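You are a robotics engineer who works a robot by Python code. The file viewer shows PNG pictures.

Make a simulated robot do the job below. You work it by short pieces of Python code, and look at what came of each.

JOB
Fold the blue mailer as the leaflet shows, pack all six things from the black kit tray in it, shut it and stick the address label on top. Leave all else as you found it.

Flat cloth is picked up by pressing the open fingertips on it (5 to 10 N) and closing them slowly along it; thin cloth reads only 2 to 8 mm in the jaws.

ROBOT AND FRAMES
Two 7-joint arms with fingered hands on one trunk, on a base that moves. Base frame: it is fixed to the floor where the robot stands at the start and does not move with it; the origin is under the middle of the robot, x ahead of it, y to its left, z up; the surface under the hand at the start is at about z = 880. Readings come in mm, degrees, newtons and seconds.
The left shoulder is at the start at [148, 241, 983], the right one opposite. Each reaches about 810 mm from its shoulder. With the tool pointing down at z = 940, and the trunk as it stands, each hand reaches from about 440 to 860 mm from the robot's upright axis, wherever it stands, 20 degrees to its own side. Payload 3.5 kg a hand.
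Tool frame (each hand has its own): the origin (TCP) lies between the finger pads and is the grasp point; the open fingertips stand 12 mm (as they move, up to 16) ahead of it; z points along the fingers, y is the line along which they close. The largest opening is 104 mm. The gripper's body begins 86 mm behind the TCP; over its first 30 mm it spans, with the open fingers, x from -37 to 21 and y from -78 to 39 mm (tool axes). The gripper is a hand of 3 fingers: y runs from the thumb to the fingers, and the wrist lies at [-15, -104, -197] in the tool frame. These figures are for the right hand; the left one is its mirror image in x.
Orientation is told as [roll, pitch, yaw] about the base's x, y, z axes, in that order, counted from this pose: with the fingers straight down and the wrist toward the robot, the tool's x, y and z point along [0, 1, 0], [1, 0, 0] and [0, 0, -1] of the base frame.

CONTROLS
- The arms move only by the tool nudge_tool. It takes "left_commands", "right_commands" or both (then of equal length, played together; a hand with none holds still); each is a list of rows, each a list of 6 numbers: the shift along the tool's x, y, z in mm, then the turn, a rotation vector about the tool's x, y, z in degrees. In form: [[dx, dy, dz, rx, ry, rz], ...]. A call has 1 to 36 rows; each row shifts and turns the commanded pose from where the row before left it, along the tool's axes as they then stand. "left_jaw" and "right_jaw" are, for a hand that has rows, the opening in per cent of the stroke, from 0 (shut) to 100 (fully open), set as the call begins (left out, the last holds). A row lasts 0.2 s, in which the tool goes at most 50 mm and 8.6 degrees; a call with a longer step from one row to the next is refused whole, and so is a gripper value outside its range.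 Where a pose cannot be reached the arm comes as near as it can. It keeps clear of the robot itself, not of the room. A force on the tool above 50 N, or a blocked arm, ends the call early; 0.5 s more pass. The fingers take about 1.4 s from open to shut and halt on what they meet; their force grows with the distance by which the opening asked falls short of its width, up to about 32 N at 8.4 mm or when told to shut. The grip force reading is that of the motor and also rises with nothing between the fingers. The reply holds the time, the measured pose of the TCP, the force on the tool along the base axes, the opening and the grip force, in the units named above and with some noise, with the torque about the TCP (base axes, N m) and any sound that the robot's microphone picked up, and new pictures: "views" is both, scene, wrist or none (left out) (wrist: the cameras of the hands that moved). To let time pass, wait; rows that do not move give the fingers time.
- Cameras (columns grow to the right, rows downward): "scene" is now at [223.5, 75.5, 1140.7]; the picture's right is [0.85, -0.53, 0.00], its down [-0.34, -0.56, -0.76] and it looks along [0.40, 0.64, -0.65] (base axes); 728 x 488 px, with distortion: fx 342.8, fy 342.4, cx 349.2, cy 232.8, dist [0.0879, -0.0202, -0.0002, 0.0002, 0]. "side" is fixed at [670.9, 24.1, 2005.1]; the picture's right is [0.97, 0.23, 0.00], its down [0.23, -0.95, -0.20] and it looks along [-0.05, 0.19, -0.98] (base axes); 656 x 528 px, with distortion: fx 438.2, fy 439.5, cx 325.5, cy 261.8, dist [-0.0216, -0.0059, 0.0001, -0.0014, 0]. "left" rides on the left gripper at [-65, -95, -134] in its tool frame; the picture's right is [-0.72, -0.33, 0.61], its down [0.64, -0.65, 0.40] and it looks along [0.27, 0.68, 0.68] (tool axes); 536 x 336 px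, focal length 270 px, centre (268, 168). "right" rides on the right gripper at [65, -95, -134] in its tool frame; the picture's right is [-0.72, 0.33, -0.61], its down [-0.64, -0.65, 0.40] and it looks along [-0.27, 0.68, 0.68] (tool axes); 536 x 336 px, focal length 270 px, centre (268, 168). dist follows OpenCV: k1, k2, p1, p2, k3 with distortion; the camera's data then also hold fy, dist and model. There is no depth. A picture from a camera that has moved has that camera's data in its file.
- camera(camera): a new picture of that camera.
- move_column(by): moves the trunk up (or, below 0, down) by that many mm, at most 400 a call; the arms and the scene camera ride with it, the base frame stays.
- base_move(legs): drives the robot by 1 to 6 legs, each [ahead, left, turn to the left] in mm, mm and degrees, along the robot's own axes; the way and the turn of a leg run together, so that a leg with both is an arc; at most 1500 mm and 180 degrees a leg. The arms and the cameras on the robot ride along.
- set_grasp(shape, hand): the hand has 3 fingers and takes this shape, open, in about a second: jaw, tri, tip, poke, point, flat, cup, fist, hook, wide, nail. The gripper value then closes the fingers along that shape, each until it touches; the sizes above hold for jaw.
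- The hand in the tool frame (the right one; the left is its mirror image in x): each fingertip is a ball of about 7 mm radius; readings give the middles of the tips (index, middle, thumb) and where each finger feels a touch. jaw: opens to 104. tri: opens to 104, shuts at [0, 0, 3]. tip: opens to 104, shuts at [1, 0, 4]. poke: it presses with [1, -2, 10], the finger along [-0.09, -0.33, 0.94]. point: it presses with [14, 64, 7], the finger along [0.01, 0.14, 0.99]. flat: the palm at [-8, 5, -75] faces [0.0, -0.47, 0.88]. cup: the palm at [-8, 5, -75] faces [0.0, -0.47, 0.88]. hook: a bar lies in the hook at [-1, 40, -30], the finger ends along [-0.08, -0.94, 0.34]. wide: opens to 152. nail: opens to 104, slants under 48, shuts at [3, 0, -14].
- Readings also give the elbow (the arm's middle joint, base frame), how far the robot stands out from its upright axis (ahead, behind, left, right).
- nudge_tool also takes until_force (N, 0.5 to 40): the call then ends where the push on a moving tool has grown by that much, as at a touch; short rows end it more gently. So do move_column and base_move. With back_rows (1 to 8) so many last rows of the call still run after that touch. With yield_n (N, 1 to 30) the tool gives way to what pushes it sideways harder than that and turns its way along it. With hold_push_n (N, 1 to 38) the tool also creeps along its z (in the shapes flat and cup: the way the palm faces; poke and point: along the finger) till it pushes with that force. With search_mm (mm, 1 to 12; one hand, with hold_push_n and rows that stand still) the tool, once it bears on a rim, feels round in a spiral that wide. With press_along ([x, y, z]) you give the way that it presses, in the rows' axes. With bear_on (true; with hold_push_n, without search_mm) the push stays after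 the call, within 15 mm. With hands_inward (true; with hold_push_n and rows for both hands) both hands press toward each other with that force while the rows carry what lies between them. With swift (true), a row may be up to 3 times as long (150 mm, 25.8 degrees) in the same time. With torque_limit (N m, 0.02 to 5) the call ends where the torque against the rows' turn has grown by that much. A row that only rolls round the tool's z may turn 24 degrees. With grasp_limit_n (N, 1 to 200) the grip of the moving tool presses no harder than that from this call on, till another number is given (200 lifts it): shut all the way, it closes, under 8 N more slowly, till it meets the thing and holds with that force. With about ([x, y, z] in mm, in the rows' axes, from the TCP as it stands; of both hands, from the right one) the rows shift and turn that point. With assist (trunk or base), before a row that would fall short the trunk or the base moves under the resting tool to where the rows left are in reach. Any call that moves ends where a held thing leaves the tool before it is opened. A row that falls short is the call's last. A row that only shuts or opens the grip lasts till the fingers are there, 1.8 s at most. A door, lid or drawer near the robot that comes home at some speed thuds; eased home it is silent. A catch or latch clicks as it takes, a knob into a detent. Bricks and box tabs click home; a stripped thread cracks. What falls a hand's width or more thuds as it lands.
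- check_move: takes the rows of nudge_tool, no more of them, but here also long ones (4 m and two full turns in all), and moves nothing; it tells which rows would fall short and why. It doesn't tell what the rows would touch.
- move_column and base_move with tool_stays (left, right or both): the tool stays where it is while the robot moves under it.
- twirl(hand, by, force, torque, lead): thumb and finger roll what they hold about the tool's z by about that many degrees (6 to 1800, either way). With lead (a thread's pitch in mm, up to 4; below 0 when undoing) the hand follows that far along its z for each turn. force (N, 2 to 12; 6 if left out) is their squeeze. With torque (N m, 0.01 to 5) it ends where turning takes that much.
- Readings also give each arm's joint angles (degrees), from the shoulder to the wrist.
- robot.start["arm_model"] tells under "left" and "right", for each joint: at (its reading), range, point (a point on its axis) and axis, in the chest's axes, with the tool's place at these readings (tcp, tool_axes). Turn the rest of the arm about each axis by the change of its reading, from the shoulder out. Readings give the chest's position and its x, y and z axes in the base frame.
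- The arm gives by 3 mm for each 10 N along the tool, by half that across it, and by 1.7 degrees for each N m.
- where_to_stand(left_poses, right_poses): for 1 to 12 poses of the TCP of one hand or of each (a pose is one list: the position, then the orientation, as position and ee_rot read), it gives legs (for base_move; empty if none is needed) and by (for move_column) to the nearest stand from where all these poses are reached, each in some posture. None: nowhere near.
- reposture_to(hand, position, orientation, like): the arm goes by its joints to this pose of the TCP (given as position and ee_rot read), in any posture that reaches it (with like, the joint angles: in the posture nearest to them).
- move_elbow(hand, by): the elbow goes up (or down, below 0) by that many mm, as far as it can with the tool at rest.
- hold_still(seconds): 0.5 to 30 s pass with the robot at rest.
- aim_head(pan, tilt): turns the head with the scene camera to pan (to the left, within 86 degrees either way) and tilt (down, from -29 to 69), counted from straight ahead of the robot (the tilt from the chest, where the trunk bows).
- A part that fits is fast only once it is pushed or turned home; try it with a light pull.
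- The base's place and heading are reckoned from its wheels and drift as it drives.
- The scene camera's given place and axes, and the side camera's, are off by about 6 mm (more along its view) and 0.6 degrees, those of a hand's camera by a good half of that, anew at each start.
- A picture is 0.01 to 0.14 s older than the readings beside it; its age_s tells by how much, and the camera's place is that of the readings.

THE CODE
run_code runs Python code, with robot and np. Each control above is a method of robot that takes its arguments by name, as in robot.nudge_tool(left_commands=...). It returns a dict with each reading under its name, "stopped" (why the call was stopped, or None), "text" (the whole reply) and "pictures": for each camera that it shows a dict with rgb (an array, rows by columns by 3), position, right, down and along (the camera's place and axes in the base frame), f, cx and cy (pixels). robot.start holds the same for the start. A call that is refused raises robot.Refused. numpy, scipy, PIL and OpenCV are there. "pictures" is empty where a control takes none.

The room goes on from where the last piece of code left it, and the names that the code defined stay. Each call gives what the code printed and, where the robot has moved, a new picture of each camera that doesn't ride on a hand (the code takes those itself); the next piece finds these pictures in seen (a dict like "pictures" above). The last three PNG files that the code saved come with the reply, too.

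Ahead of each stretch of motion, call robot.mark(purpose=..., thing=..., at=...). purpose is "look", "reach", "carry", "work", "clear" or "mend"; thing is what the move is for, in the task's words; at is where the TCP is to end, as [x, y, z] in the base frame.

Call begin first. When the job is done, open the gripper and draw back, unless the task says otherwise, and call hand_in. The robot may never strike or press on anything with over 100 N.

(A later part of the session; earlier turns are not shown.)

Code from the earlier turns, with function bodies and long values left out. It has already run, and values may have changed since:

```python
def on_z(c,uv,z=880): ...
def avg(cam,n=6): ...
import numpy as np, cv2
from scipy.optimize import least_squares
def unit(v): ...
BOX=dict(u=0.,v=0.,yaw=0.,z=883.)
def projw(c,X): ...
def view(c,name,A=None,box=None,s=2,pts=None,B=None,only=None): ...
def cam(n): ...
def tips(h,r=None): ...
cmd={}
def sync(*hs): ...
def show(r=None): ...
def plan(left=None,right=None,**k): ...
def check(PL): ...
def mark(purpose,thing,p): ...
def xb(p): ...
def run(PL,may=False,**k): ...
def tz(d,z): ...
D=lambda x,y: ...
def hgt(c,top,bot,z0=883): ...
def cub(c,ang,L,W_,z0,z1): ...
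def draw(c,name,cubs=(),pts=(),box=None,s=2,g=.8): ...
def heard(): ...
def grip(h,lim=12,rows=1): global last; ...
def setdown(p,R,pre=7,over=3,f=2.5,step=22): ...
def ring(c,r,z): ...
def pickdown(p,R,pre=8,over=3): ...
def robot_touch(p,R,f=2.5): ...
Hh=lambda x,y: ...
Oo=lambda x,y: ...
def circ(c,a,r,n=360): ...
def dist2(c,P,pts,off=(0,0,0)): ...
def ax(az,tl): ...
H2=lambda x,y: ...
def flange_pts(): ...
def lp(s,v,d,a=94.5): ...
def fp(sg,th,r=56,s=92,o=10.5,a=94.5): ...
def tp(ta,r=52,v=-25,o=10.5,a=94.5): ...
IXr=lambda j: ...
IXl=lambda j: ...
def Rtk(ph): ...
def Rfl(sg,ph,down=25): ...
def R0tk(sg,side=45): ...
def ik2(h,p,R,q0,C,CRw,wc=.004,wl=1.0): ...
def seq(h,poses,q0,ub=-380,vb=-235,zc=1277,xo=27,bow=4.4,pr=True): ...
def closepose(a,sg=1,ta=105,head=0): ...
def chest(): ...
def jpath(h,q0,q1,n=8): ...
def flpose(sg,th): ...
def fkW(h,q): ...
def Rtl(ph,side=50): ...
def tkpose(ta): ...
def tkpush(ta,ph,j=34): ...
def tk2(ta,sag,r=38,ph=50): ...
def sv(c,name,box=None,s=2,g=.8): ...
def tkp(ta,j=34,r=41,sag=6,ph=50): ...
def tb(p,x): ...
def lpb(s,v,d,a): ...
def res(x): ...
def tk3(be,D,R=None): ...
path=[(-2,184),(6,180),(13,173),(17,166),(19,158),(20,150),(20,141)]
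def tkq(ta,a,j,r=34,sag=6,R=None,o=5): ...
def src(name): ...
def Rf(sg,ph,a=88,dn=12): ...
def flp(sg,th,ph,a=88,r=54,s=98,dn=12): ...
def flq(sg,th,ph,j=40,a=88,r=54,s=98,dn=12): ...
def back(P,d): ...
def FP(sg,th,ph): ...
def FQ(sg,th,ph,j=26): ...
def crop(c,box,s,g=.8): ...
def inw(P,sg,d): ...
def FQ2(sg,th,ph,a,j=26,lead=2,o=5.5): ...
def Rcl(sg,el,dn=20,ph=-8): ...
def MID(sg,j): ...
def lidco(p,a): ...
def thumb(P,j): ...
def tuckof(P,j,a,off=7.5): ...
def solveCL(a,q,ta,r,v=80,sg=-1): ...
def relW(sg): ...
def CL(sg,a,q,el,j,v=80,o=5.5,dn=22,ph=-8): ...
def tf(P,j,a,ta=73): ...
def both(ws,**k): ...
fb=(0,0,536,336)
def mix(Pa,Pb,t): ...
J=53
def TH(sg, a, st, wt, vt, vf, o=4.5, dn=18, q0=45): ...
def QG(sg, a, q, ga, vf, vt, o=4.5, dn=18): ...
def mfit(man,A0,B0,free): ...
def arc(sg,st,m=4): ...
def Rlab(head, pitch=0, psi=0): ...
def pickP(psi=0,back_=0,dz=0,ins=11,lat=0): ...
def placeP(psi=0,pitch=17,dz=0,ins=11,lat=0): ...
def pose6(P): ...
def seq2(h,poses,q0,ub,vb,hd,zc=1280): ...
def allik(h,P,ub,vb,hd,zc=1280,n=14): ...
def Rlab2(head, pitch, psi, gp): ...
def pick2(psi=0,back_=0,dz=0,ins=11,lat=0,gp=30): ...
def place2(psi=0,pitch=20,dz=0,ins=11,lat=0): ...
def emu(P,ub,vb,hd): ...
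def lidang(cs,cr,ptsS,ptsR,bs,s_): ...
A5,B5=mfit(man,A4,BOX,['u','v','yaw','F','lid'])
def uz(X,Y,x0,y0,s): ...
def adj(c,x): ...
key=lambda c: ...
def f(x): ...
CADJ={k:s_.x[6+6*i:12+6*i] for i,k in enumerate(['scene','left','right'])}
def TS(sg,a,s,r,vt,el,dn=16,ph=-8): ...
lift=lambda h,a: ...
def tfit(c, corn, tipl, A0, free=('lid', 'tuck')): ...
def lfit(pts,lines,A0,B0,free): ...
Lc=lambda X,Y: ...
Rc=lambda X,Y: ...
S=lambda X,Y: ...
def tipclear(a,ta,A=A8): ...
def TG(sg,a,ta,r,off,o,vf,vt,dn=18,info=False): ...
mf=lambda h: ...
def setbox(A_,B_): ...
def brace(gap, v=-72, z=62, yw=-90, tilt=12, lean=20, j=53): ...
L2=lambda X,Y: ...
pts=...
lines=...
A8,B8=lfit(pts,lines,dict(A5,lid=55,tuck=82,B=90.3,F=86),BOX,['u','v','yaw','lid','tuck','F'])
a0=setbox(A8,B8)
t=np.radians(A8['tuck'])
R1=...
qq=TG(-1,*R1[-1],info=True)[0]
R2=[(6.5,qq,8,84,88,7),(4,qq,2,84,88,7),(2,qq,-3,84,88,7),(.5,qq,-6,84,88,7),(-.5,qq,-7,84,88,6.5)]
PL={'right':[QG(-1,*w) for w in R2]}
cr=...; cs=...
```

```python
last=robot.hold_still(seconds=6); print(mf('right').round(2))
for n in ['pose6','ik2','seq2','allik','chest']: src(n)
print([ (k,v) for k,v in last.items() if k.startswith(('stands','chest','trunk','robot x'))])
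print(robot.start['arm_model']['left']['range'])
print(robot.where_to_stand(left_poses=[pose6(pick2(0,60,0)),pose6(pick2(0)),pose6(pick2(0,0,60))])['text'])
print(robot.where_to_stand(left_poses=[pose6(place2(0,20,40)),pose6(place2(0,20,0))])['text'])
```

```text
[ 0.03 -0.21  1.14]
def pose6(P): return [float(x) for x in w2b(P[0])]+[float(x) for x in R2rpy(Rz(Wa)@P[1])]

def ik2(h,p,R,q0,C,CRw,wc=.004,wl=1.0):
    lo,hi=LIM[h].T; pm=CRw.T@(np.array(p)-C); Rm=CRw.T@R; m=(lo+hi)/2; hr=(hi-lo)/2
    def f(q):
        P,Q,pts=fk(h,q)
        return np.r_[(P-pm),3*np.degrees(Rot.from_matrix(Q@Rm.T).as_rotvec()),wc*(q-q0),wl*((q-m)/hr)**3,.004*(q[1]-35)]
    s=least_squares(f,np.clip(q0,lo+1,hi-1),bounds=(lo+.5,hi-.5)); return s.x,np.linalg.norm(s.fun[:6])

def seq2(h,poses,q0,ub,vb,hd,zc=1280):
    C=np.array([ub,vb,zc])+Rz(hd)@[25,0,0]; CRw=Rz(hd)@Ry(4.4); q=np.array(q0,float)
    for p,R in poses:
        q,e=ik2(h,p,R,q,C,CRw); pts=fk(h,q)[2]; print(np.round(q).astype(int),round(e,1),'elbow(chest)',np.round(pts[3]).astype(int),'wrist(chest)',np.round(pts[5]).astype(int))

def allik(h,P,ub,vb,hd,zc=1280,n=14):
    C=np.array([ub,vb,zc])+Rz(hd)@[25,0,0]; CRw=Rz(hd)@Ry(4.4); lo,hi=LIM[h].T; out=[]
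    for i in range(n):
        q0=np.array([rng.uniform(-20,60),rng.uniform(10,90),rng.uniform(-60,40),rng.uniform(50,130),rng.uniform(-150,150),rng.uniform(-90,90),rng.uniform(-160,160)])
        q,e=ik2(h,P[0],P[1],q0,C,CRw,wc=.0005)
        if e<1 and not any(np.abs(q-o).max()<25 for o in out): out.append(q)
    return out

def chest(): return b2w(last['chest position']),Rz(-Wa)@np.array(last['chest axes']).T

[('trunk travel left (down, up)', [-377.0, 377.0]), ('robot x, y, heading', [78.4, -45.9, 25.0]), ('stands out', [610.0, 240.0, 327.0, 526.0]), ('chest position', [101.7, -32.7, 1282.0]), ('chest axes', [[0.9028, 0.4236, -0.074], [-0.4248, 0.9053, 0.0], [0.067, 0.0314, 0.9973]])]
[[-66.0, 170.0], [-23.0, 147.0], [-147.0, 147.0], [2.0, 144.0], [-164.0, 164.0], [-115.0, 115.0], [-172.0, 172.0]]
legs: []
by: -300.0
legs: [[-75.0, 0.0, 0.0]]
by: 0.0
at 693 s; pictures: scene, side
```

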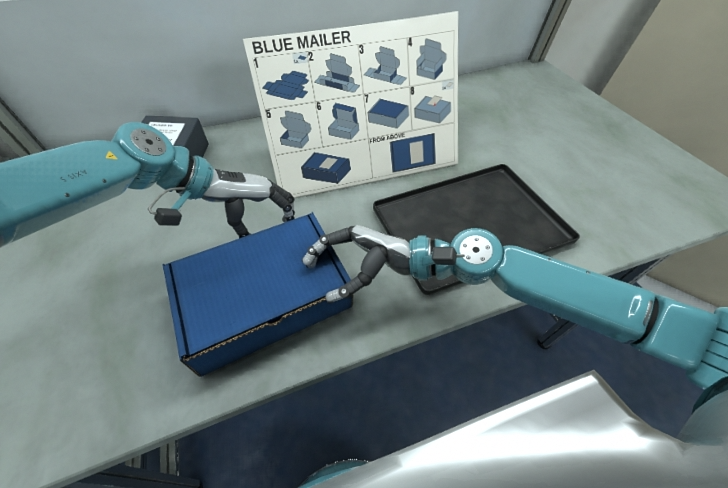

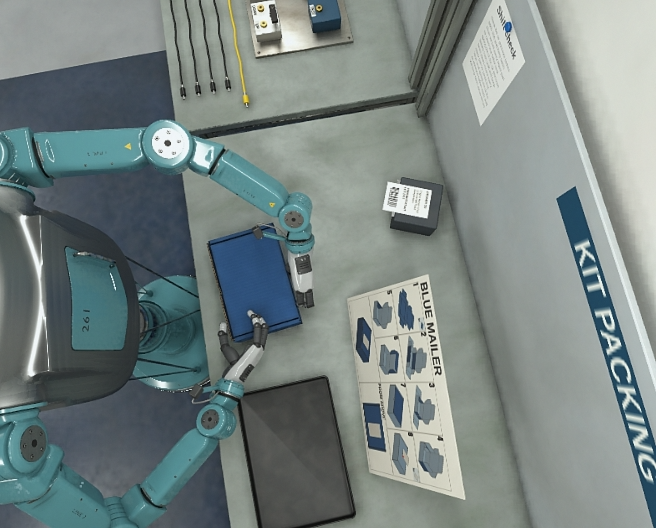

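```python
q0=last['left_joint angles']
Pc=cmd['left']; Pup=(Pc[0]+[12,12,62],Pc[1]); Ppre=pick2(0,150,75)
Pm=mix(Pup,Ppre,.5); Pm=(Pm[0]+[0,0,15],Pm[1])
WL=[Pup,Pm,Ppre]; pl=path(Pc,WL,step=34,rstep=7.3,blend=20)
for P in pl[::2]+[pl[-1]]: print([(P[0]+P[1]@p).round(0).astype(int).tolist() for p in ([-6,34.6,4],[0,-35.4,2.5],[0,-55,-60],[-65,-95,-134],[15,-104,-197])])
seq2('left',pl[::3]+[pl[-1]],q0,-382,-237,0)
print(check({'left':pl}))
print('turned'); seq2('left',[Ppre,pick2(0,60,5),pick2(0),pick2(0,30,40),pick2(0,100,110)],[40,20,-20,70,0,30,0],-382,-237,-28)
print('place'); 
for ub in (-470,-500): seq2('left',[place2(0,20,60),place2(0,20,0)],[0,20,-20,110,0,30,0],ub,-245,0)
```

```text
[[151, -287, 959], [144, -217, 950], [152, -188, 1009], [96, -147, 1089], [183, -116, 1132]]
[[164, -271, 1007], [156, -202, 997], [162, -171, 1055], [102, -130, 1133], [188, -96, 1177]]
[[188, -234, 1020], [170, -168, 1002], [164, -132, 1057], [90, -95, 1123], [163, -43, 1173]]
[[211, -195, 1033], [186, -135, 1006], [167, -96, 1056], [81, -66, 1110], [138, 1, 1161]]
[[233, -156, 1046], [202, -103, 1010], [172, -64, 1053], [76, -44, 1093], [115, 36, 1143]]
[[254, -115, 1050], [220, -72, 1006], [179, -35, 1041], [77, -28, 1069], [97, 62, 1114]]
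[[273, -74, 1054], [239, -41, 1002], [189, -8, 1028], [84, -16, 1044], [84, 79, 1081]]
[[292, -33, 1057], [259, -10, 999], [202, 16, 1015], [98, -8, 1020], [79, 89, 1047]]
[[297, -21, 1058], [265, -2, 998], [206, 23, 1012], [104, -6, 1014], [79, 91, 1038]]
[ 79  11 -91  48 -54  56 123] 0.0 elbow(chest) [316 268 -57] wrist(chest) [ 550  122 -106]
[ 83  22 -90  62 -54  49 129] 0.0 elbow(chest) [309 326 -34] wrist(chest) [539 169 -63]
[ 85  36 -97  77 -46  25 125] 0.0 elbow(chest) [278 397 -28] wrist(chest) [502 238 -81]
[ 76  46 -91  84 -28   8 102] 0.0 elbow(chest) [243 437 -55] wrist(chest) [ 472  287 -114]
[ 47  44 -54  84 -23   4  79] 0.0 elbow(chest) [ 201  434 -147] wrist(chest) [ 455  317 -164]
[ 31  30 -25  78 -23   9  60] 0.0 elbow(chest) [ 178  381 -217] wrist(chest) [ 453  328 -208]
[ 31  30 -26  78 -19   9  57] 0.0 elbow(chest) [ 179  382 -216] wrist(chest) [ 453  328 -208]
check(16 rows): every row is in reach
True
turned
[-18  39  22 101  16   8  28] 0.0 elbow(chest) [ -26  441 -223] wrist(chest) [ 246  506 -224]
[ 8 38  3 69 10 20 28] 0.0 elbow(chest) [  81  427 -231] wrist(chest) [ 341  515 -287]
[26 36 -7 48  6 27 31] 0.0 elbow(chest) [ 153  417 -207] wrist(chest) [ 400  521 -287]
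[14 40  1 69  8 16 31] 0.0 elbow(chest) [ 102  435 -217] wrist(chest) [ 368  518 -250]
[-8 44 17 97 11  2 35] 0.0 elbow(chest) [  19  457 -212] wrist(chest) [ 293  511 -185]
place
[ 13   1 -55 101  86  61 -98] 0.0 elbow(chest) [ 102  220 -291] wrist(chest) [ 252   -9 -233]
[ 15   3 -61  90  84  68 -86] 0.0 elbow(chest) [ 113  231 -288] wrist(chest) [ 256  -10 -293]
[ 18   0 -55  97  89  61 -97] 0.0 elbow(chest) [ 128  218 -282] wrist(chest) [ 282   -9 -231]
[ 20   2 -60  85  87  67 -84] 0.0 elbow(chest) [ 138  227 -279] wrist(chest) [ 286  -10 -290]
at 693 s; pictures: scene, side
```

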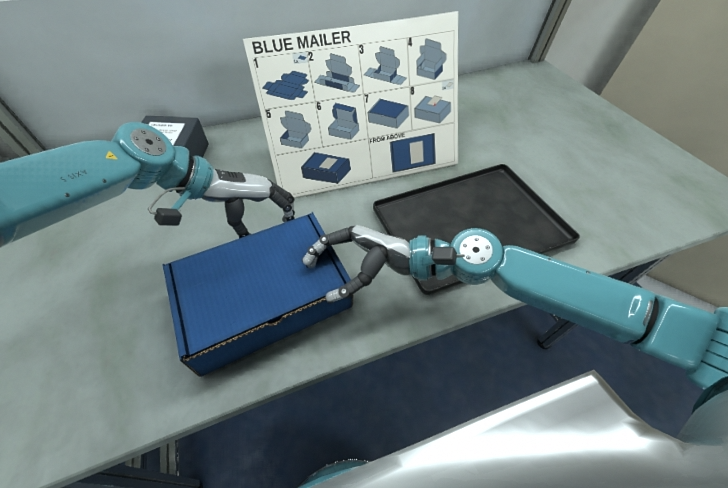

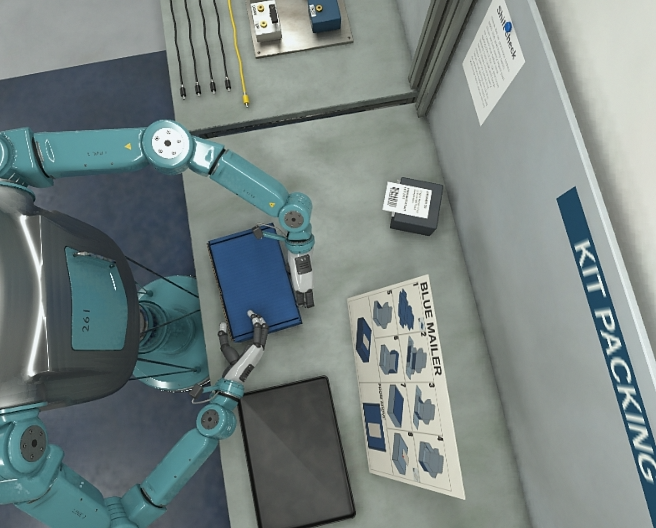

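```python
Rr=Rcl(-1,8,22,-5); pr=path(cmd['right'],[(cmd['right'][0]+[0,-2,22],cmd['right'][1]),(np.array([42.,-365,1035]),Rr)],n=10,blend=10); pr+= [pr[-1]]*(len(pl)-len(pr))
PL={'left':pl,'right':pr}
if check(PL):
    mark('reach','address label',pl[-1][0])
    run(PL,lj=34)
    cs=adj(avg('scene',5),CADJ['scene']); cl=adj(avg('left',5),CADJ['left']); cr=adj(avg('right',5),CADJ['right'])
    sv(cs,'a.png',(140,190,380,400),5,.6); sv(cl,'b.png',fb,2.5,.8); sv(cr,'c.png',fb,2.5,.6)
```

```text
check(16 rows): every row is in reach
t 696.8 stopped: None
  l [ 281.3  -10.8 1029.3] rpy [  0.2 -59.7 -22.5] F [ 0.1  0.9 -0.6] w 36.8 g 0.1 q [29, 26, -20, 77, -43, 11, 76] tips [[294, -23, 1049], [299, -7, 1050], [272, -6, 1005]]
  r [  44.4 -363.5 1035.5] rpy [67.8 -7.7 11.8] F [-0.5  0.4 -0.3] w 54.5 g 0.1 q [14, 53, -28, 111, 114, -30, 4] tips [[75, -350, 1043], [79, -356, 1028], [9, -368, 1029]]
  > left joints allow a turn about the tool's z of: [260.0, -290.0]
  > right joints allow a turn about the tool's z of: [10.0, -160.0]
at 697 s; pictures: scene, side, a.png, b.png, c.png
```

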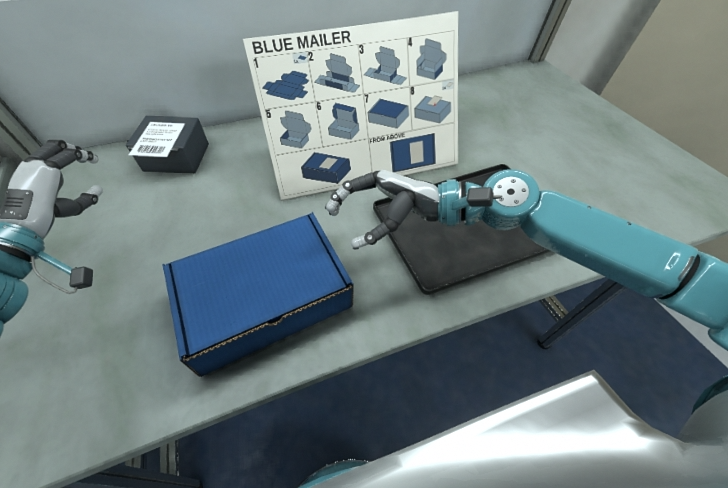

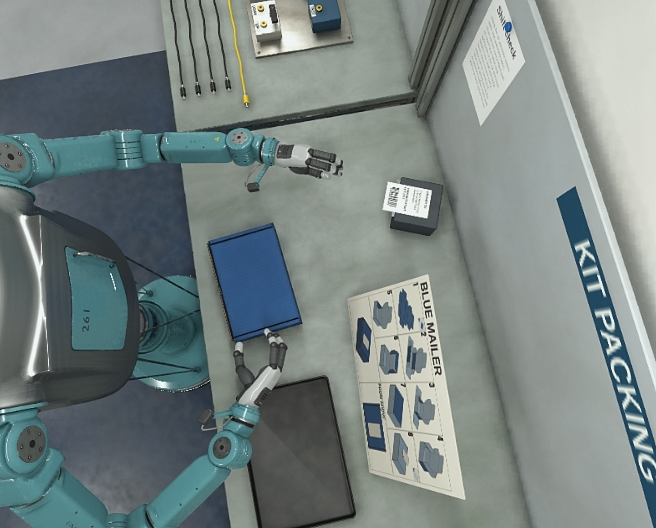

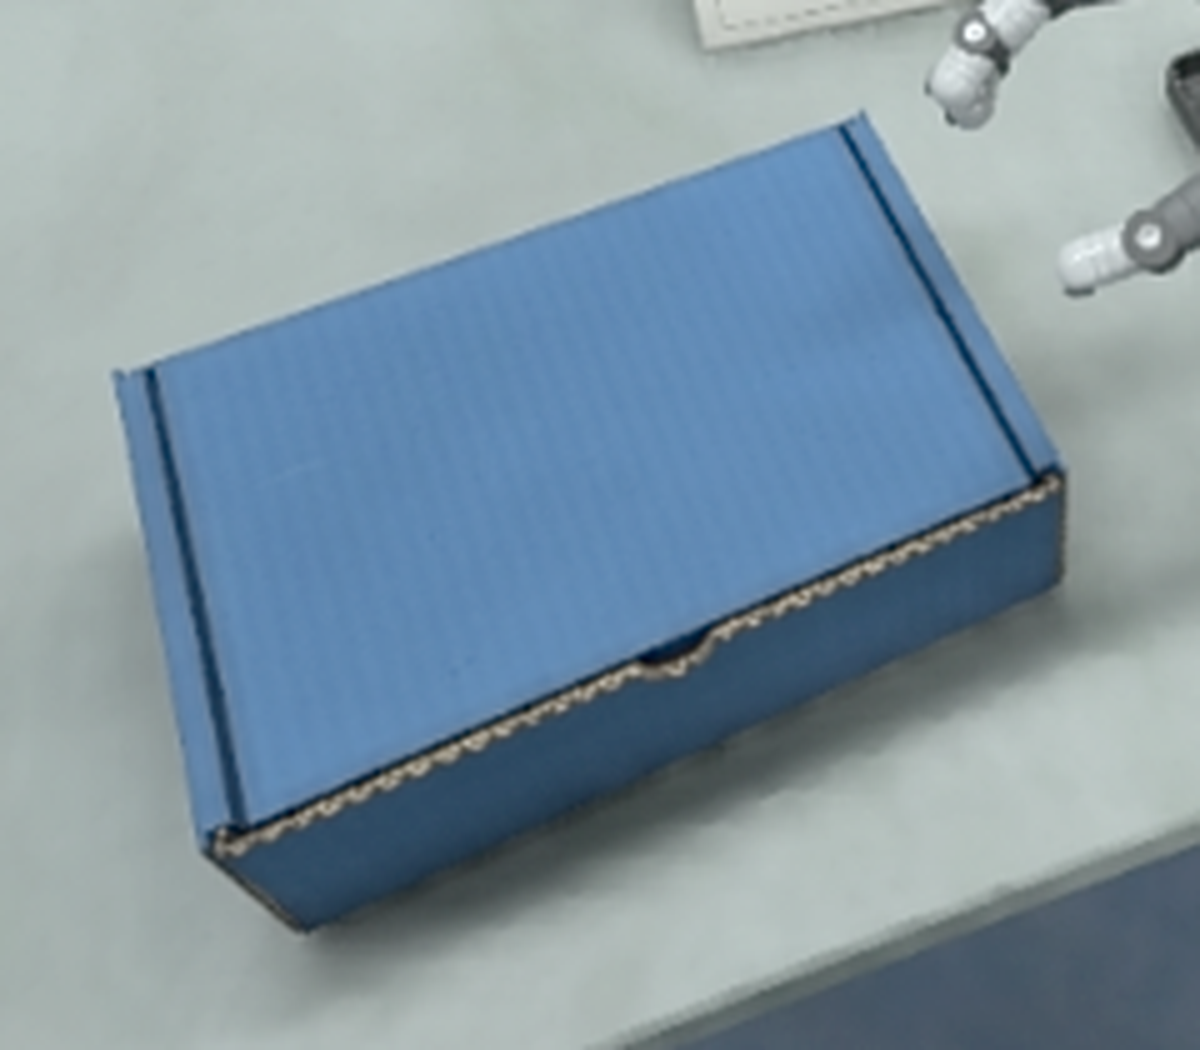

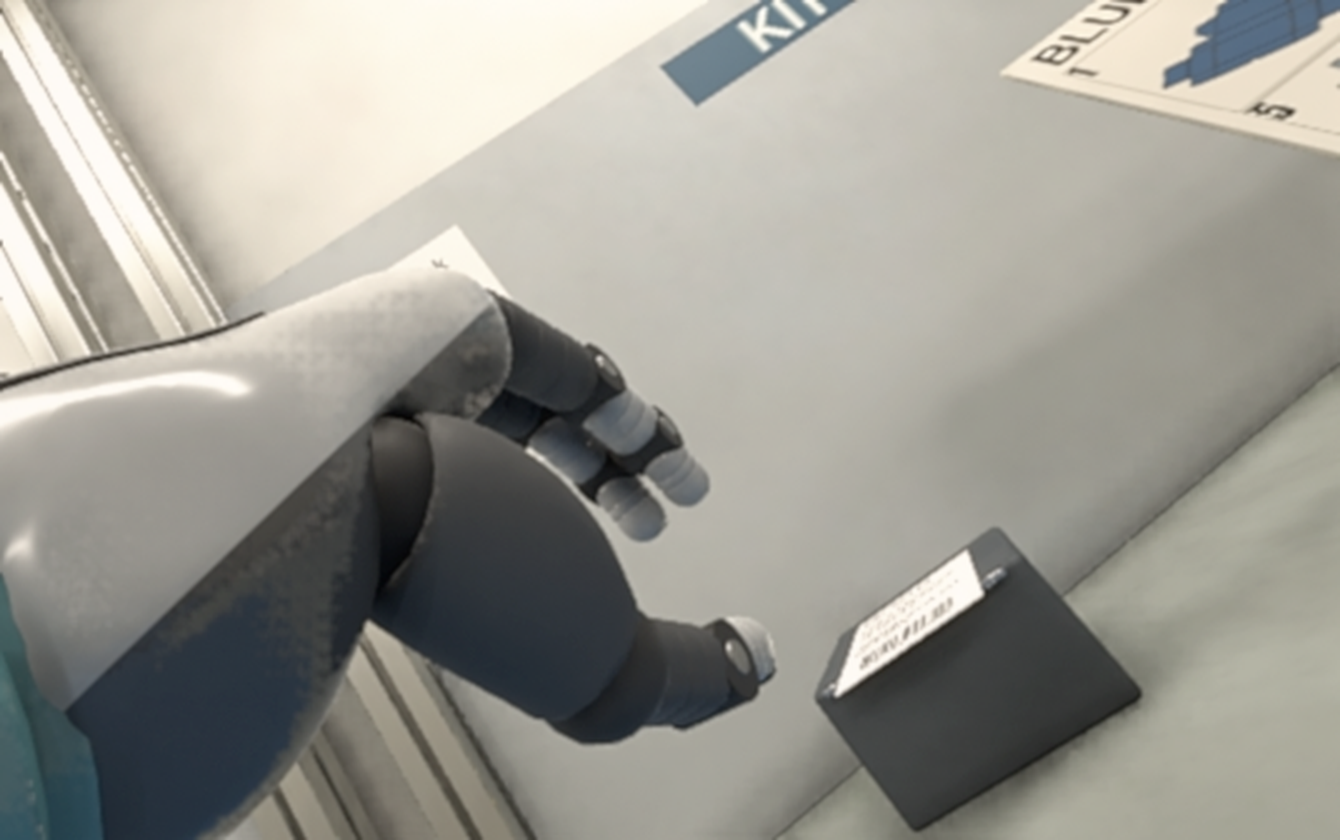

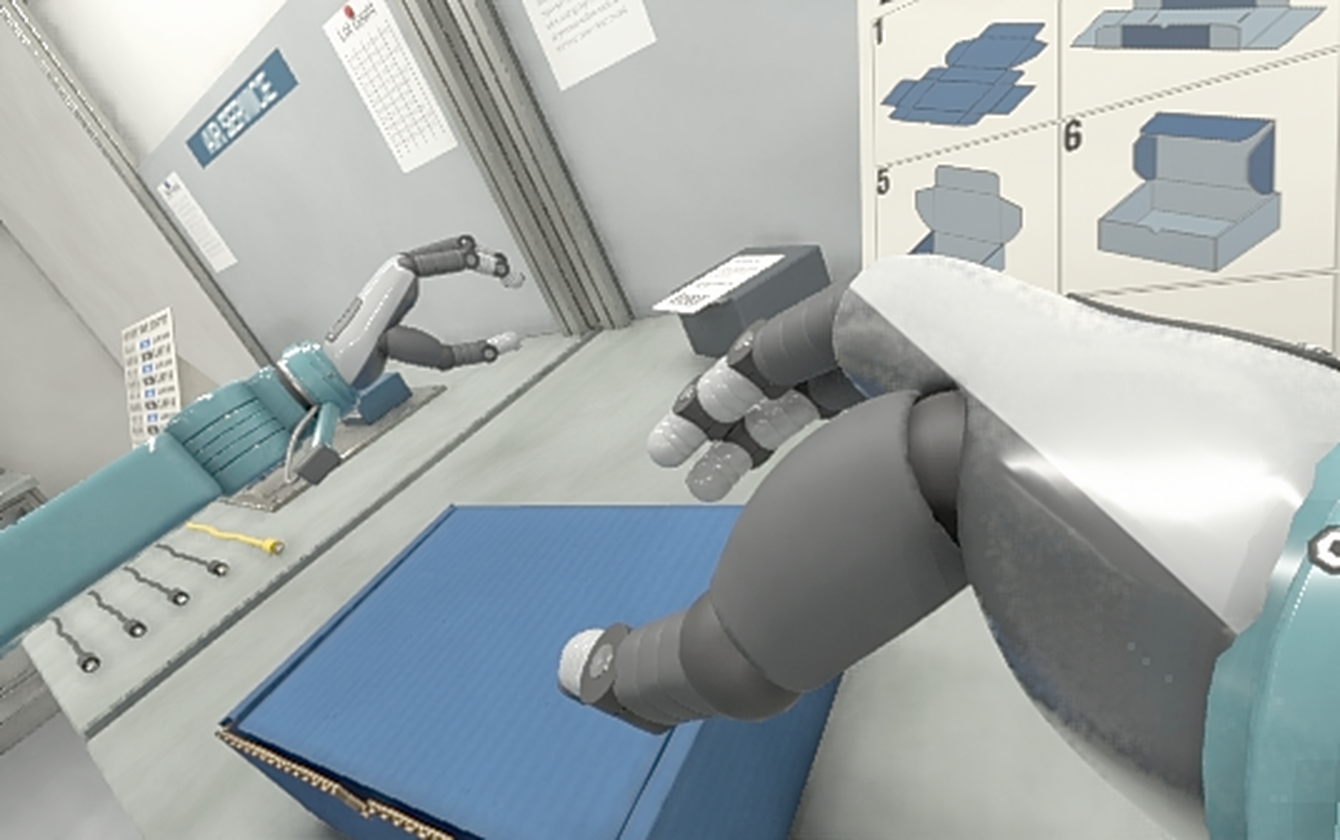

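```python
cs=adj(avg('scene',10),CADJ['scene']); cl=adj(avg('left',10),CADJ['left']); cr=adj(avg('right',10),CADJ['right'])
sv(cs,'a.png',(115,105,215,180),12,.9); sv(cl,'b.png',(315,200,465,336),8,.8); sv(cr,'c.png',(250,85,345,150),12,.8)
```

```text
at 697 s; pictures: a.png, b.png, c.png
```

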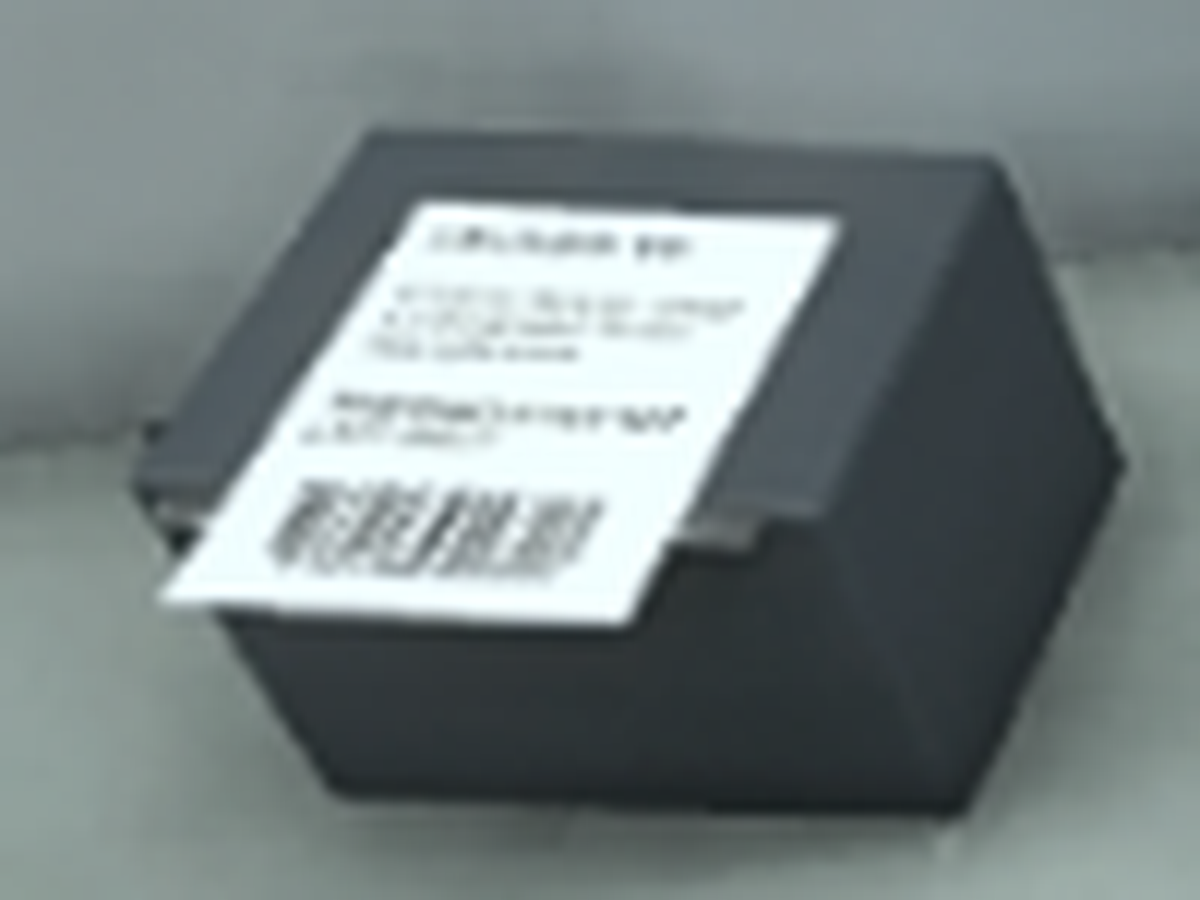

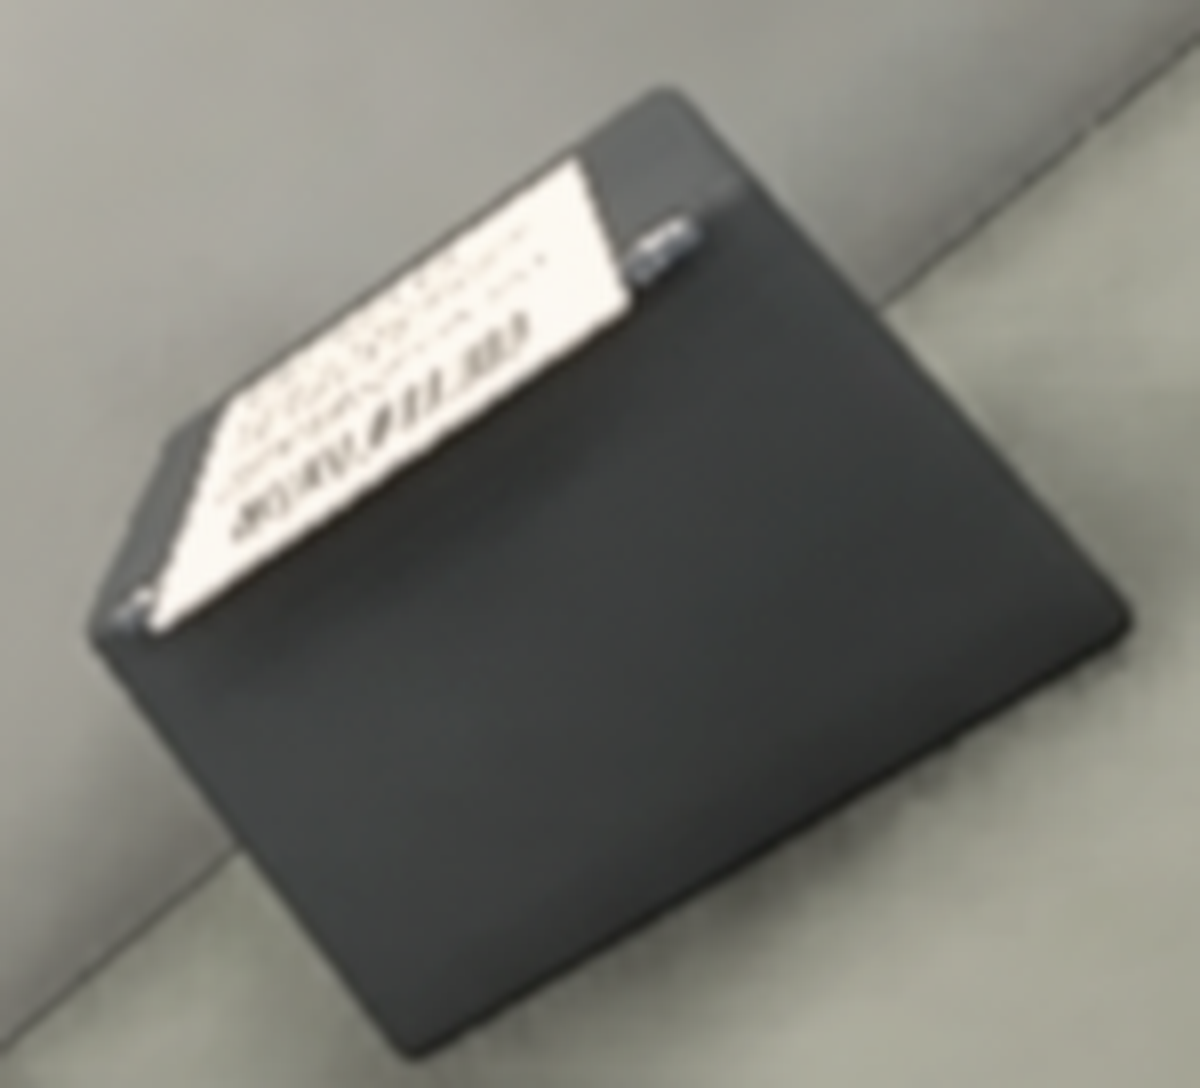

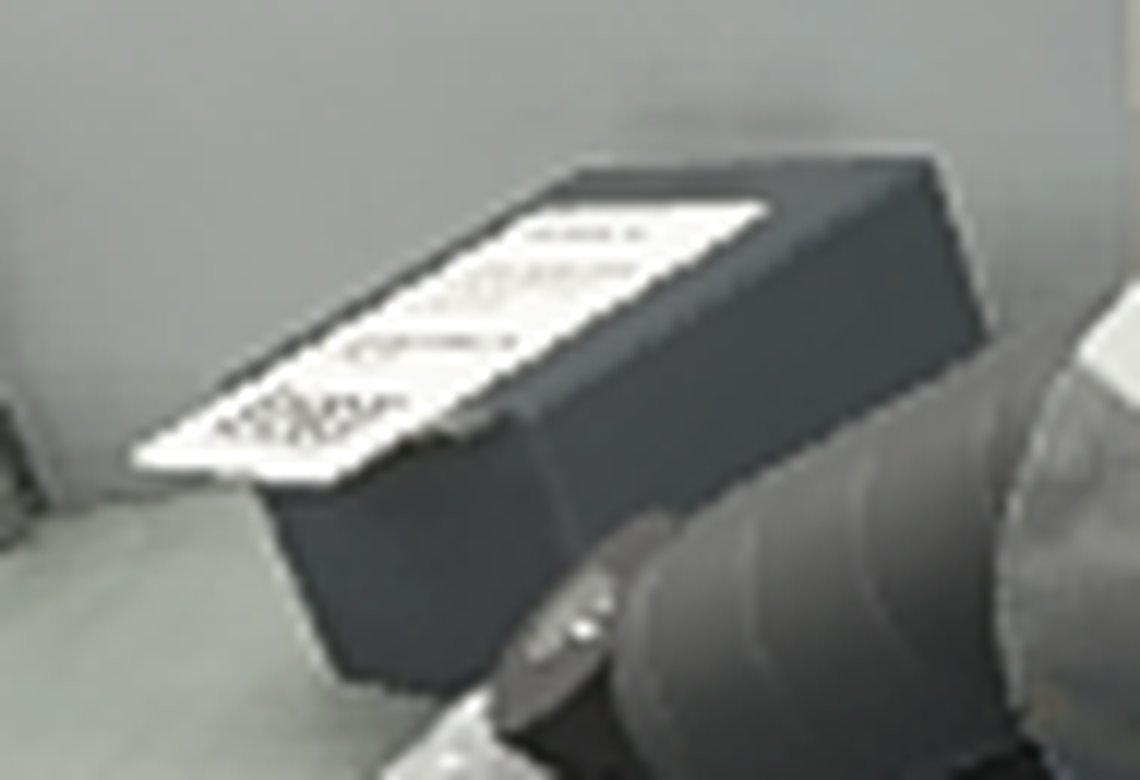

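```python
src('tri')
s1=lambda X,Y:uz(X,Y,115,105,12); l1=lambda X,Y:uz(X,Y,315,200,8); r1=lambda X,Y:uz(X,Y,250,85,12)
def tri2(obs):
    s_=least_squares(lambda p:np.concatenate([projw(c,p)[0]-q for c,q in obs]),[400.,-60,950]); return s_.x,np.abs(s_.fun).max()
O={'NL':[(cs,s1(155,603)),(cl,l1(150,637)),(cr,r1(122,466))],'NR':[(cs,s1(632,625)),(cl,l1(634,300)),(cr,r1(335,482))],
'FL':[(cs,s1(423,200)),(cl,l1(230,400)),(cr,r1(545,205))],'FR':[(cs,s1(843,218)),(cl,l1(577,155)),(cr,r1(778,202))],
'barR':[(cs,s1(757,535)),(cl,l1(698,226)),(cr,r1(490,418))],'dispFR':[(cs,s1(825,515)),(cl,l1(748,182)),(cr,r1(525,402))],'dispBotR':[(cs,s1(968,820)),(cl,l1(1137,620))],'dispBotL':[(cs,s1(335,797)),(cl,l1(412,1064)),(cr,r1(338,683))]}
PT={}
for k,o in O.items():
    PT[k],e=tri2(o); print(k,PT[k].round(1),round(e,1))
n_=(PT['NL']+PT['NR'])/2; f_=(PT['FL']+PT['FR'])/2; print(n_,np.linalg.norm(f_-n_),np.linalg.norm(PT['NL']-PT['NR']),np.degrees(np.arctan2(*(f_-n_)[1::-1])))
d=unit(f_-n_); print('bar',(PT['barR']-n_)@d,'face',(PT['dispFR']-n_)@d,(PT['dispBotL']-n_)@d)
```

```text
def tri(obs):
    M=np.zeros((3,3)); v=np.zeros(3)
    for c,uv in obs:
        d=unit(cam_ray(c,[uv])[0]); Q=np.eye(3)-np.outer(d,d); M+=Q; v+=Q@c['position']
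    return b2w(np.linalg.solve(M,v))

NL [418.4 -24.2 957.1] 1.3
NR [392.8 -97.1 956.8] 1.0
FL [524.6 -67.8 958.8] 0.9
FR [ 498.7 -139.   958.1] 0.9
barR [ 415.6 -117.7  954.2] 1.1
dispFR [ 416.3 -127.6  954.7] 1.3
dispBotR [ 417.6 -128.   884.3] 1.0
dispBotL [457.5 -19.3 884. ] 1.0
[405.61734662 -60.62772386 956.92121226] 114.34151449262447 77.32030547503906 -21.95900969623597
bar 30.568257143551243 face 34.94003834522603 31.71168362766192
at 697 s; pictures: none, as the robot has not moved
```

```python
LN=np.array([408.,-61,954.5]); LH=-22.
mark('reach','address label',pick2(0)[0])
last=robot.base_move(legs=[[0,0,-26]],tool_stays='left'); sync(); show()
Pn=pick2(0,42,3)
PL=plan(left=[pick2(0,75,18),Pn],step=24,rstep=5,blend=15)
print(check(plan(left=[pick2(0,75,18),Pn,pick2(0,-5),pick2(0,10,50)])))
```

```text
t 700.9 stopped: None
  l [ 283.   -18.6 1030.6] rpy [  0.  -59.6 -23.1] F [-0.7  0.4  0.5] w 36.8 g 0.2 q [-12, 35, 21, 100, -34, 8, 72] tips [[296, -31, 1050], [301, -15, 1051], [274, -14, 1006]]
  r [ -61.1 -540.9 1035. ] rpy [ 67.8  -7.8 -14.9] F [ 0.2 -0.5  0.5] w 54.5 g 0.0 q [14, 53, -28, 111, 114, -30, 4] tips [[-28, -543, 1043], [-27, -550, 1027], [-94, -529, 1029]]
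check(8 rows): every row is in reach
True
at 701 s; pictures: scene, side
```

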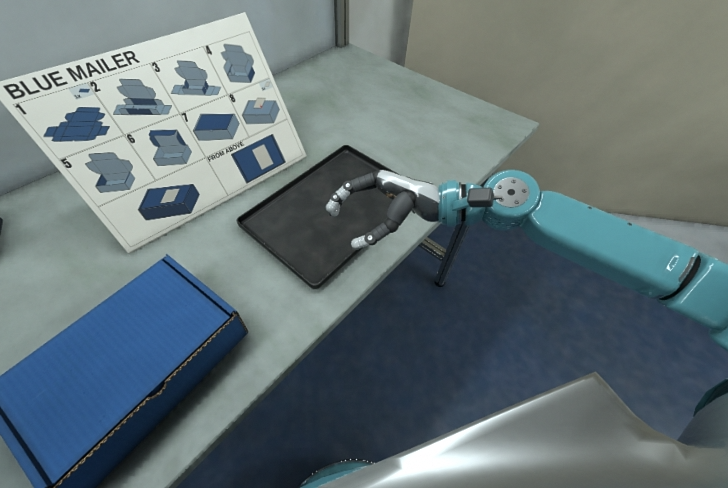

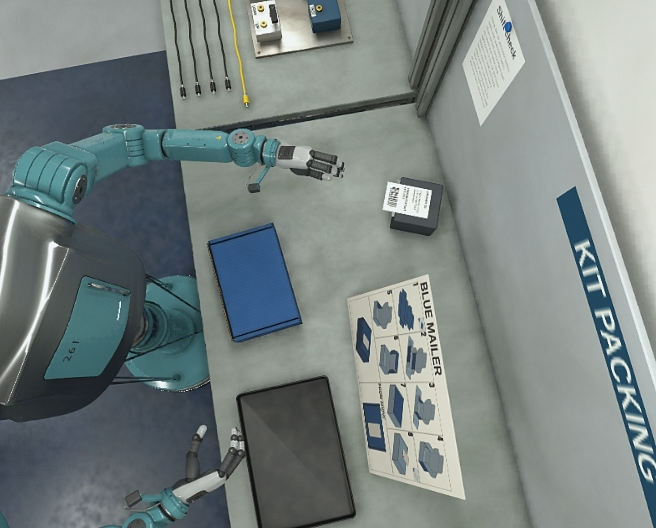

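```python
run(PL)
cl=adj(avg('left',8),CADJ['left']); cd=avg('side',6)
view(cl,'a.png',None,(200,130,500,336),4.5,pts=np.vstack([tips('left')]+[PT[k] for k in ('NL','NR','FL','FR','barR','dispBotR')]))
sv(cd,'b.png',(320,140,460,250),8,.8)
```

```text
t 702.4 stopped: None
  l [375.7 -46.2 957.3] rpy [ -0.1 -60.1 -22. ] F [0.  0.3 0.7] w 36.8 g 0.1 q [16, 25, 16, 63, -37, 25, 57] tips [[388, -58, 977], [393, -42, 978], [367, -42, 933]]
  r [ -60.9 -540.9 1034.9] rpy [ 67.8  -7.8 -14.9] F [ 0.1 -0.5  1. ] w 54.5 g 0.0 q [14, 53, -28, 111, 114, -30, 4] tips [[-27, -543, 1043], [-27, -550, 1027], [-94, -529, 1029]]
  > left joints allow a turn about the tool's z of: [240.0, -290.0]
at 702 s; pictures: scene, side, a.png, b.png
```

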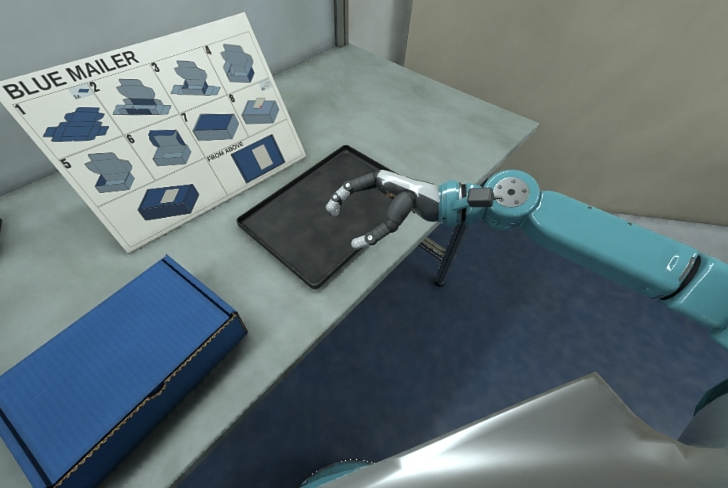

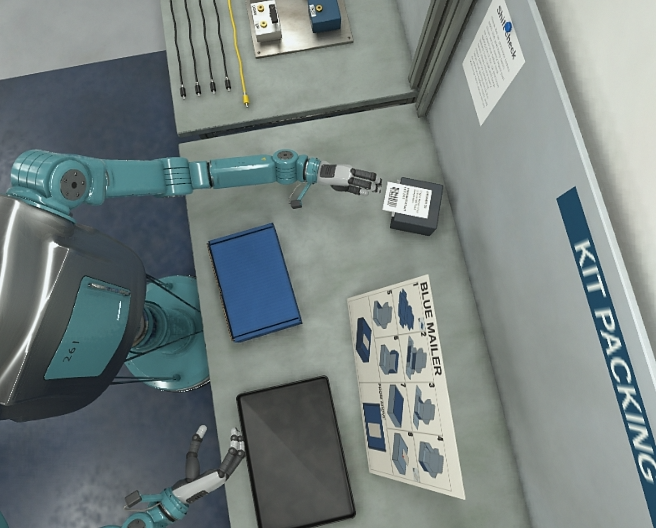

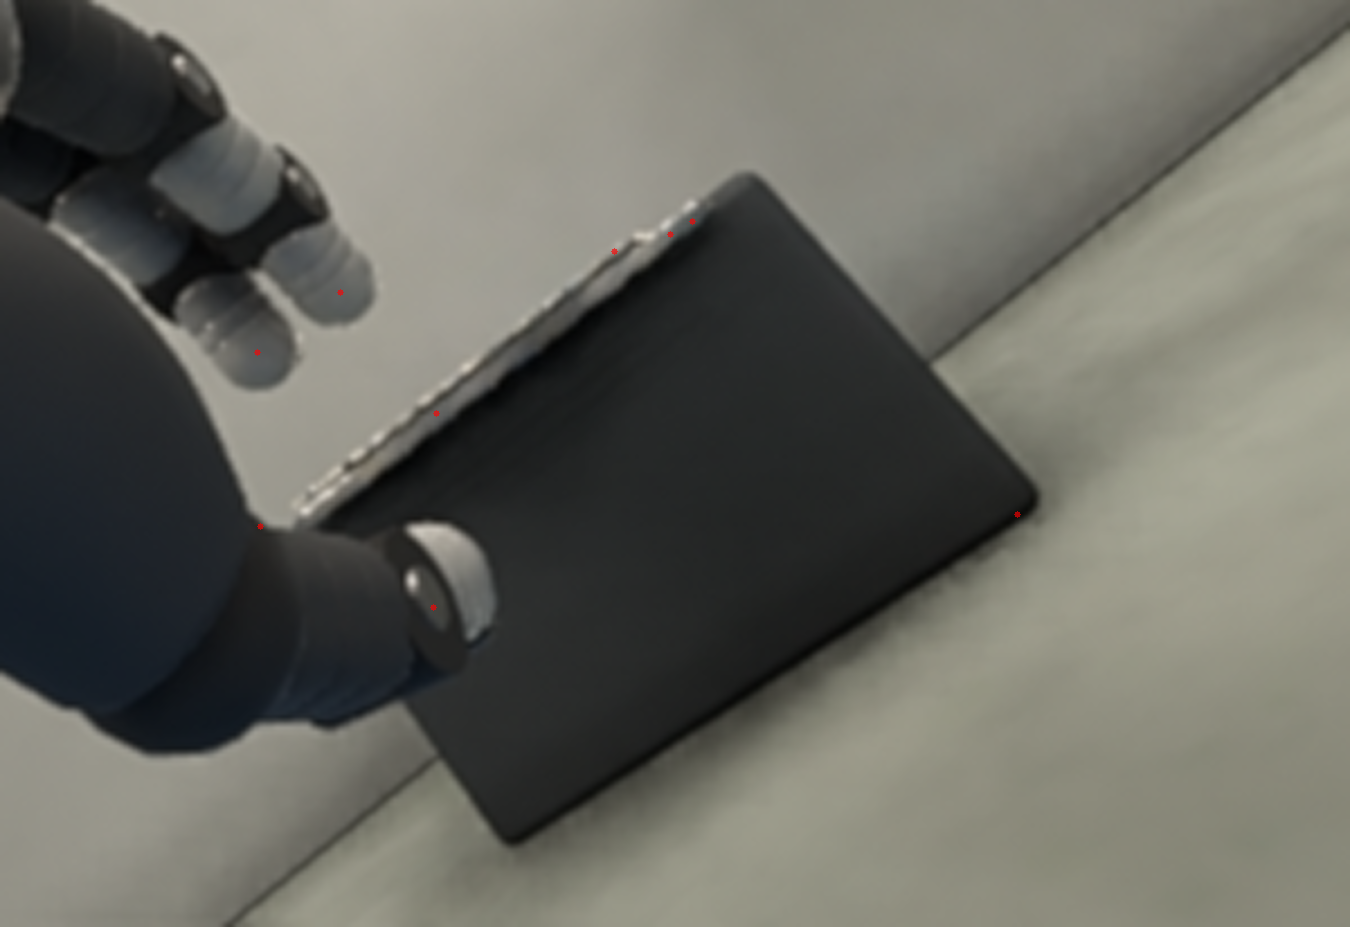

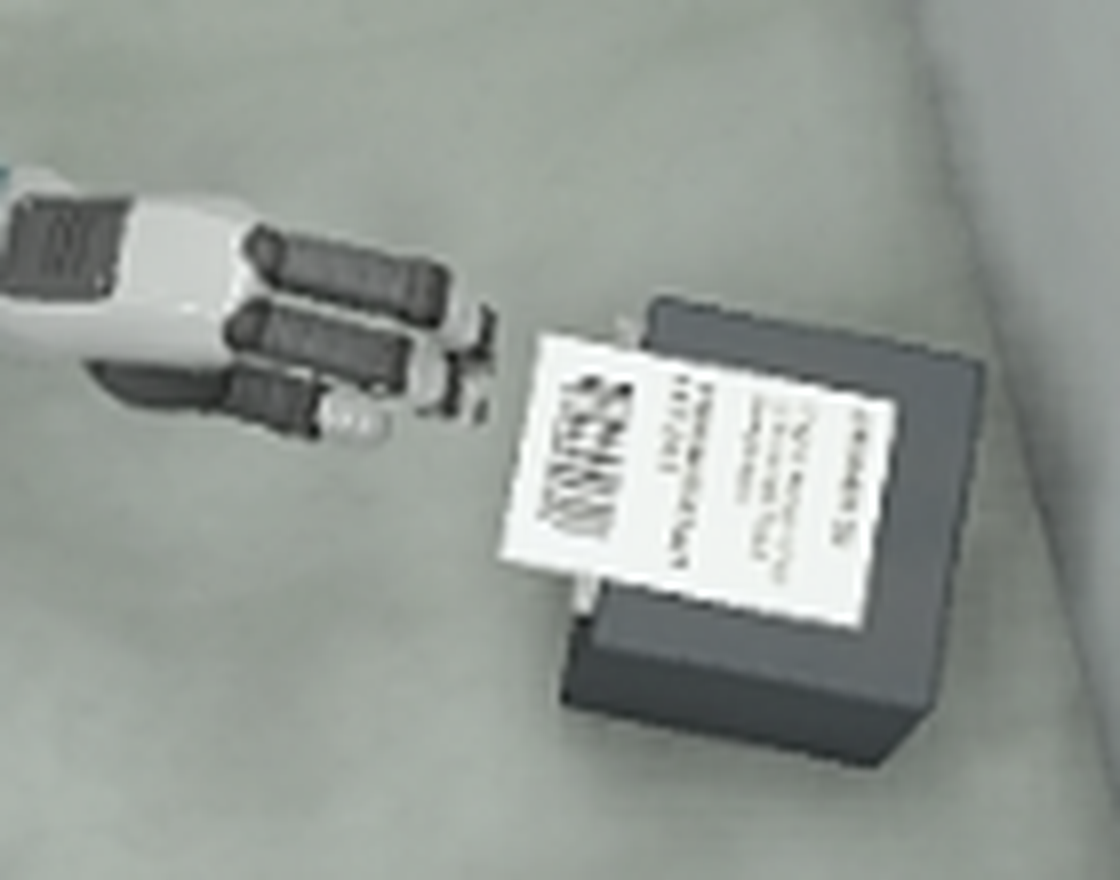

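```python
l2=lambda X,Y:uz(X,Y,200,130,4.5); d2=lambda X,Y:uz(X,Y,320,140,8)
ob=[('NL',l2(294,506)),('NR',l2(645,232)),('barR',l2(702,207)),('dispBotR',l2(1042,500)),('dispBotL',l2(512,850)),('dispFR',l2(742,175))]
s_=least_squares(lambda x:np.concatenate([projw(cl,PT[k]+x)[0]-q for k,q in ob]),[0,0,0.],loss='soft_l1'); print(s_.x.round(1),s_.fun.round(1)); print('near edge',(n_+s_.x).round(1))
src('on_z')
T=tips('left')
nl,nr=[np.ravel(on_z(cd,[d2(*q)],955)) for q in ((543,333),(498,558))]
th=np.ravel(on_z(cd,[d2(362,415)],T[2][2])); ix=np.ravel(on_z(cd,[d2(468,398)],T[0][2])); md=np.ravel(on_z(cd,[d2(474,333)],T[1][2]))
print(nl,nr,th,ix,md); print(T)
```

```text
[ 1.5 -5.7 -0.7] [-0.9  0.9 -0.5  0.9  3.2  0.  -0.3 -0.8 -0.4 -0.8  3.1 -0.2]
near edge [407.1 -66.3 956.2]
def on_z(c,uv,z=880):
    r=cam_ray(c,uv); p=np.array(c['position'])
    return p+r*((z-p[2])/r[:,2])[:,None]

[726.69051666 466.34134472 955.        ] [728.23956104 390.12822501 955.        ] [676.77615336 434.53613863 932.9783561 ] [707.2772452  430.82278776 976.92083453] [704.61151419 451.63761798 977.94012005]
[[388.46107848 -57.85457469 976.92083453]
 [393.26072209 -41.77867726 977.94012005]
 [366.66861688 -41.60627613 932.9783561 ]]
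at 702 s; pictures: none, as the robot has not moved
```

```python
LN=np.array([407.,-68,955.5])
Pg=pick2(0,0,0,ins=13)
PL=plan(left=[pick2(0,22,0,ins=13),Pg],step=12,rstep=4,blend=6)
if check(PL):
    mark('reach','address label',Pg[0])
    run(PL)
    c1=cam('left')
    grip('left',14,2); show()
    cl=adj(avg('left',4),CADJ['left']); cd=avg('side',4)
    sv(c1,'c.png',(180,110,500,336),3.5,.8); sv(cl,'a.png',(180,110,500,336),3.5,.8); sv(cd,'b.png',(320,140,460,250),8,.8)
```

```text
check(5 rows): every row is in reach
t 703.8 stopped: None
  l [415.5 -70.7 956.5] rpy [ -0.1 -60.  -22. ] F [0.1 0.3 0.2] w 36.8 g 0.1 q [28, 24, 15, 48, -38, 29, 52] tips [[428, -82, 976], [433, -66, 977], [406, -66, 932]]
  r [ -61.  -540.9 1034.9] rpy [ 67.8  -7.8 -14.9] F [ 0.4  0.2 -1.2] w 54.5 g 0.1 q [14, 53, -28, 111, 114, -30, 4] tips [[-28, -543, 1043], [-27, -550, 1027], [-94, -529, 1029]]
  > left joints allow a turn about the tool's z of: [50.0, -230.0]
grip [415.1 -70.1 957.1] [ 1.2 -0.   2.2] w 2.4 g 14.1 [[-6.0, 2.8, 4.2], [11.8, 5.0, 11.2], [-1.5, -4.9, -5.4]] []
t 706.4 stopped: None
  l [415.1 -70.1 957.1] rpy [ -0.  -60.5 -22.2] F [ 1.2 -0.   2.2] w 2.4 g 14.1 q [28, 24, 15, 48, -38, 29, 51] tips [[417, -78, 962], [426, -64, 963], [414, -70, 950]]
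  r [ -61.1 -540.9 1034.9] rpy [ 67.8  -7.8 -14.9] F [ 0.5  0.2 -0.7] w 54.5 g 0.0 q [14, 53, -28, 111, 114, -30, 4] tips [[-28, -543, 1043], [-27, -550, 1027], [-94, -529, 1029]]
  > left_mean force: [0.06, 0.06, 0.88]
  > left_touch: [[-6.0, 2.8, 4.2], [11.8, 5.0, 11.2], [-1.5, -4.9, -5.4]]
  > right_mean force: [-0.06, -0.11, 0.05]
  > left joints allow a turn about the tool's z of: [50.0, -230.0]
at 706 s; pictures: scene, side, c.png, a.png, b.png
```

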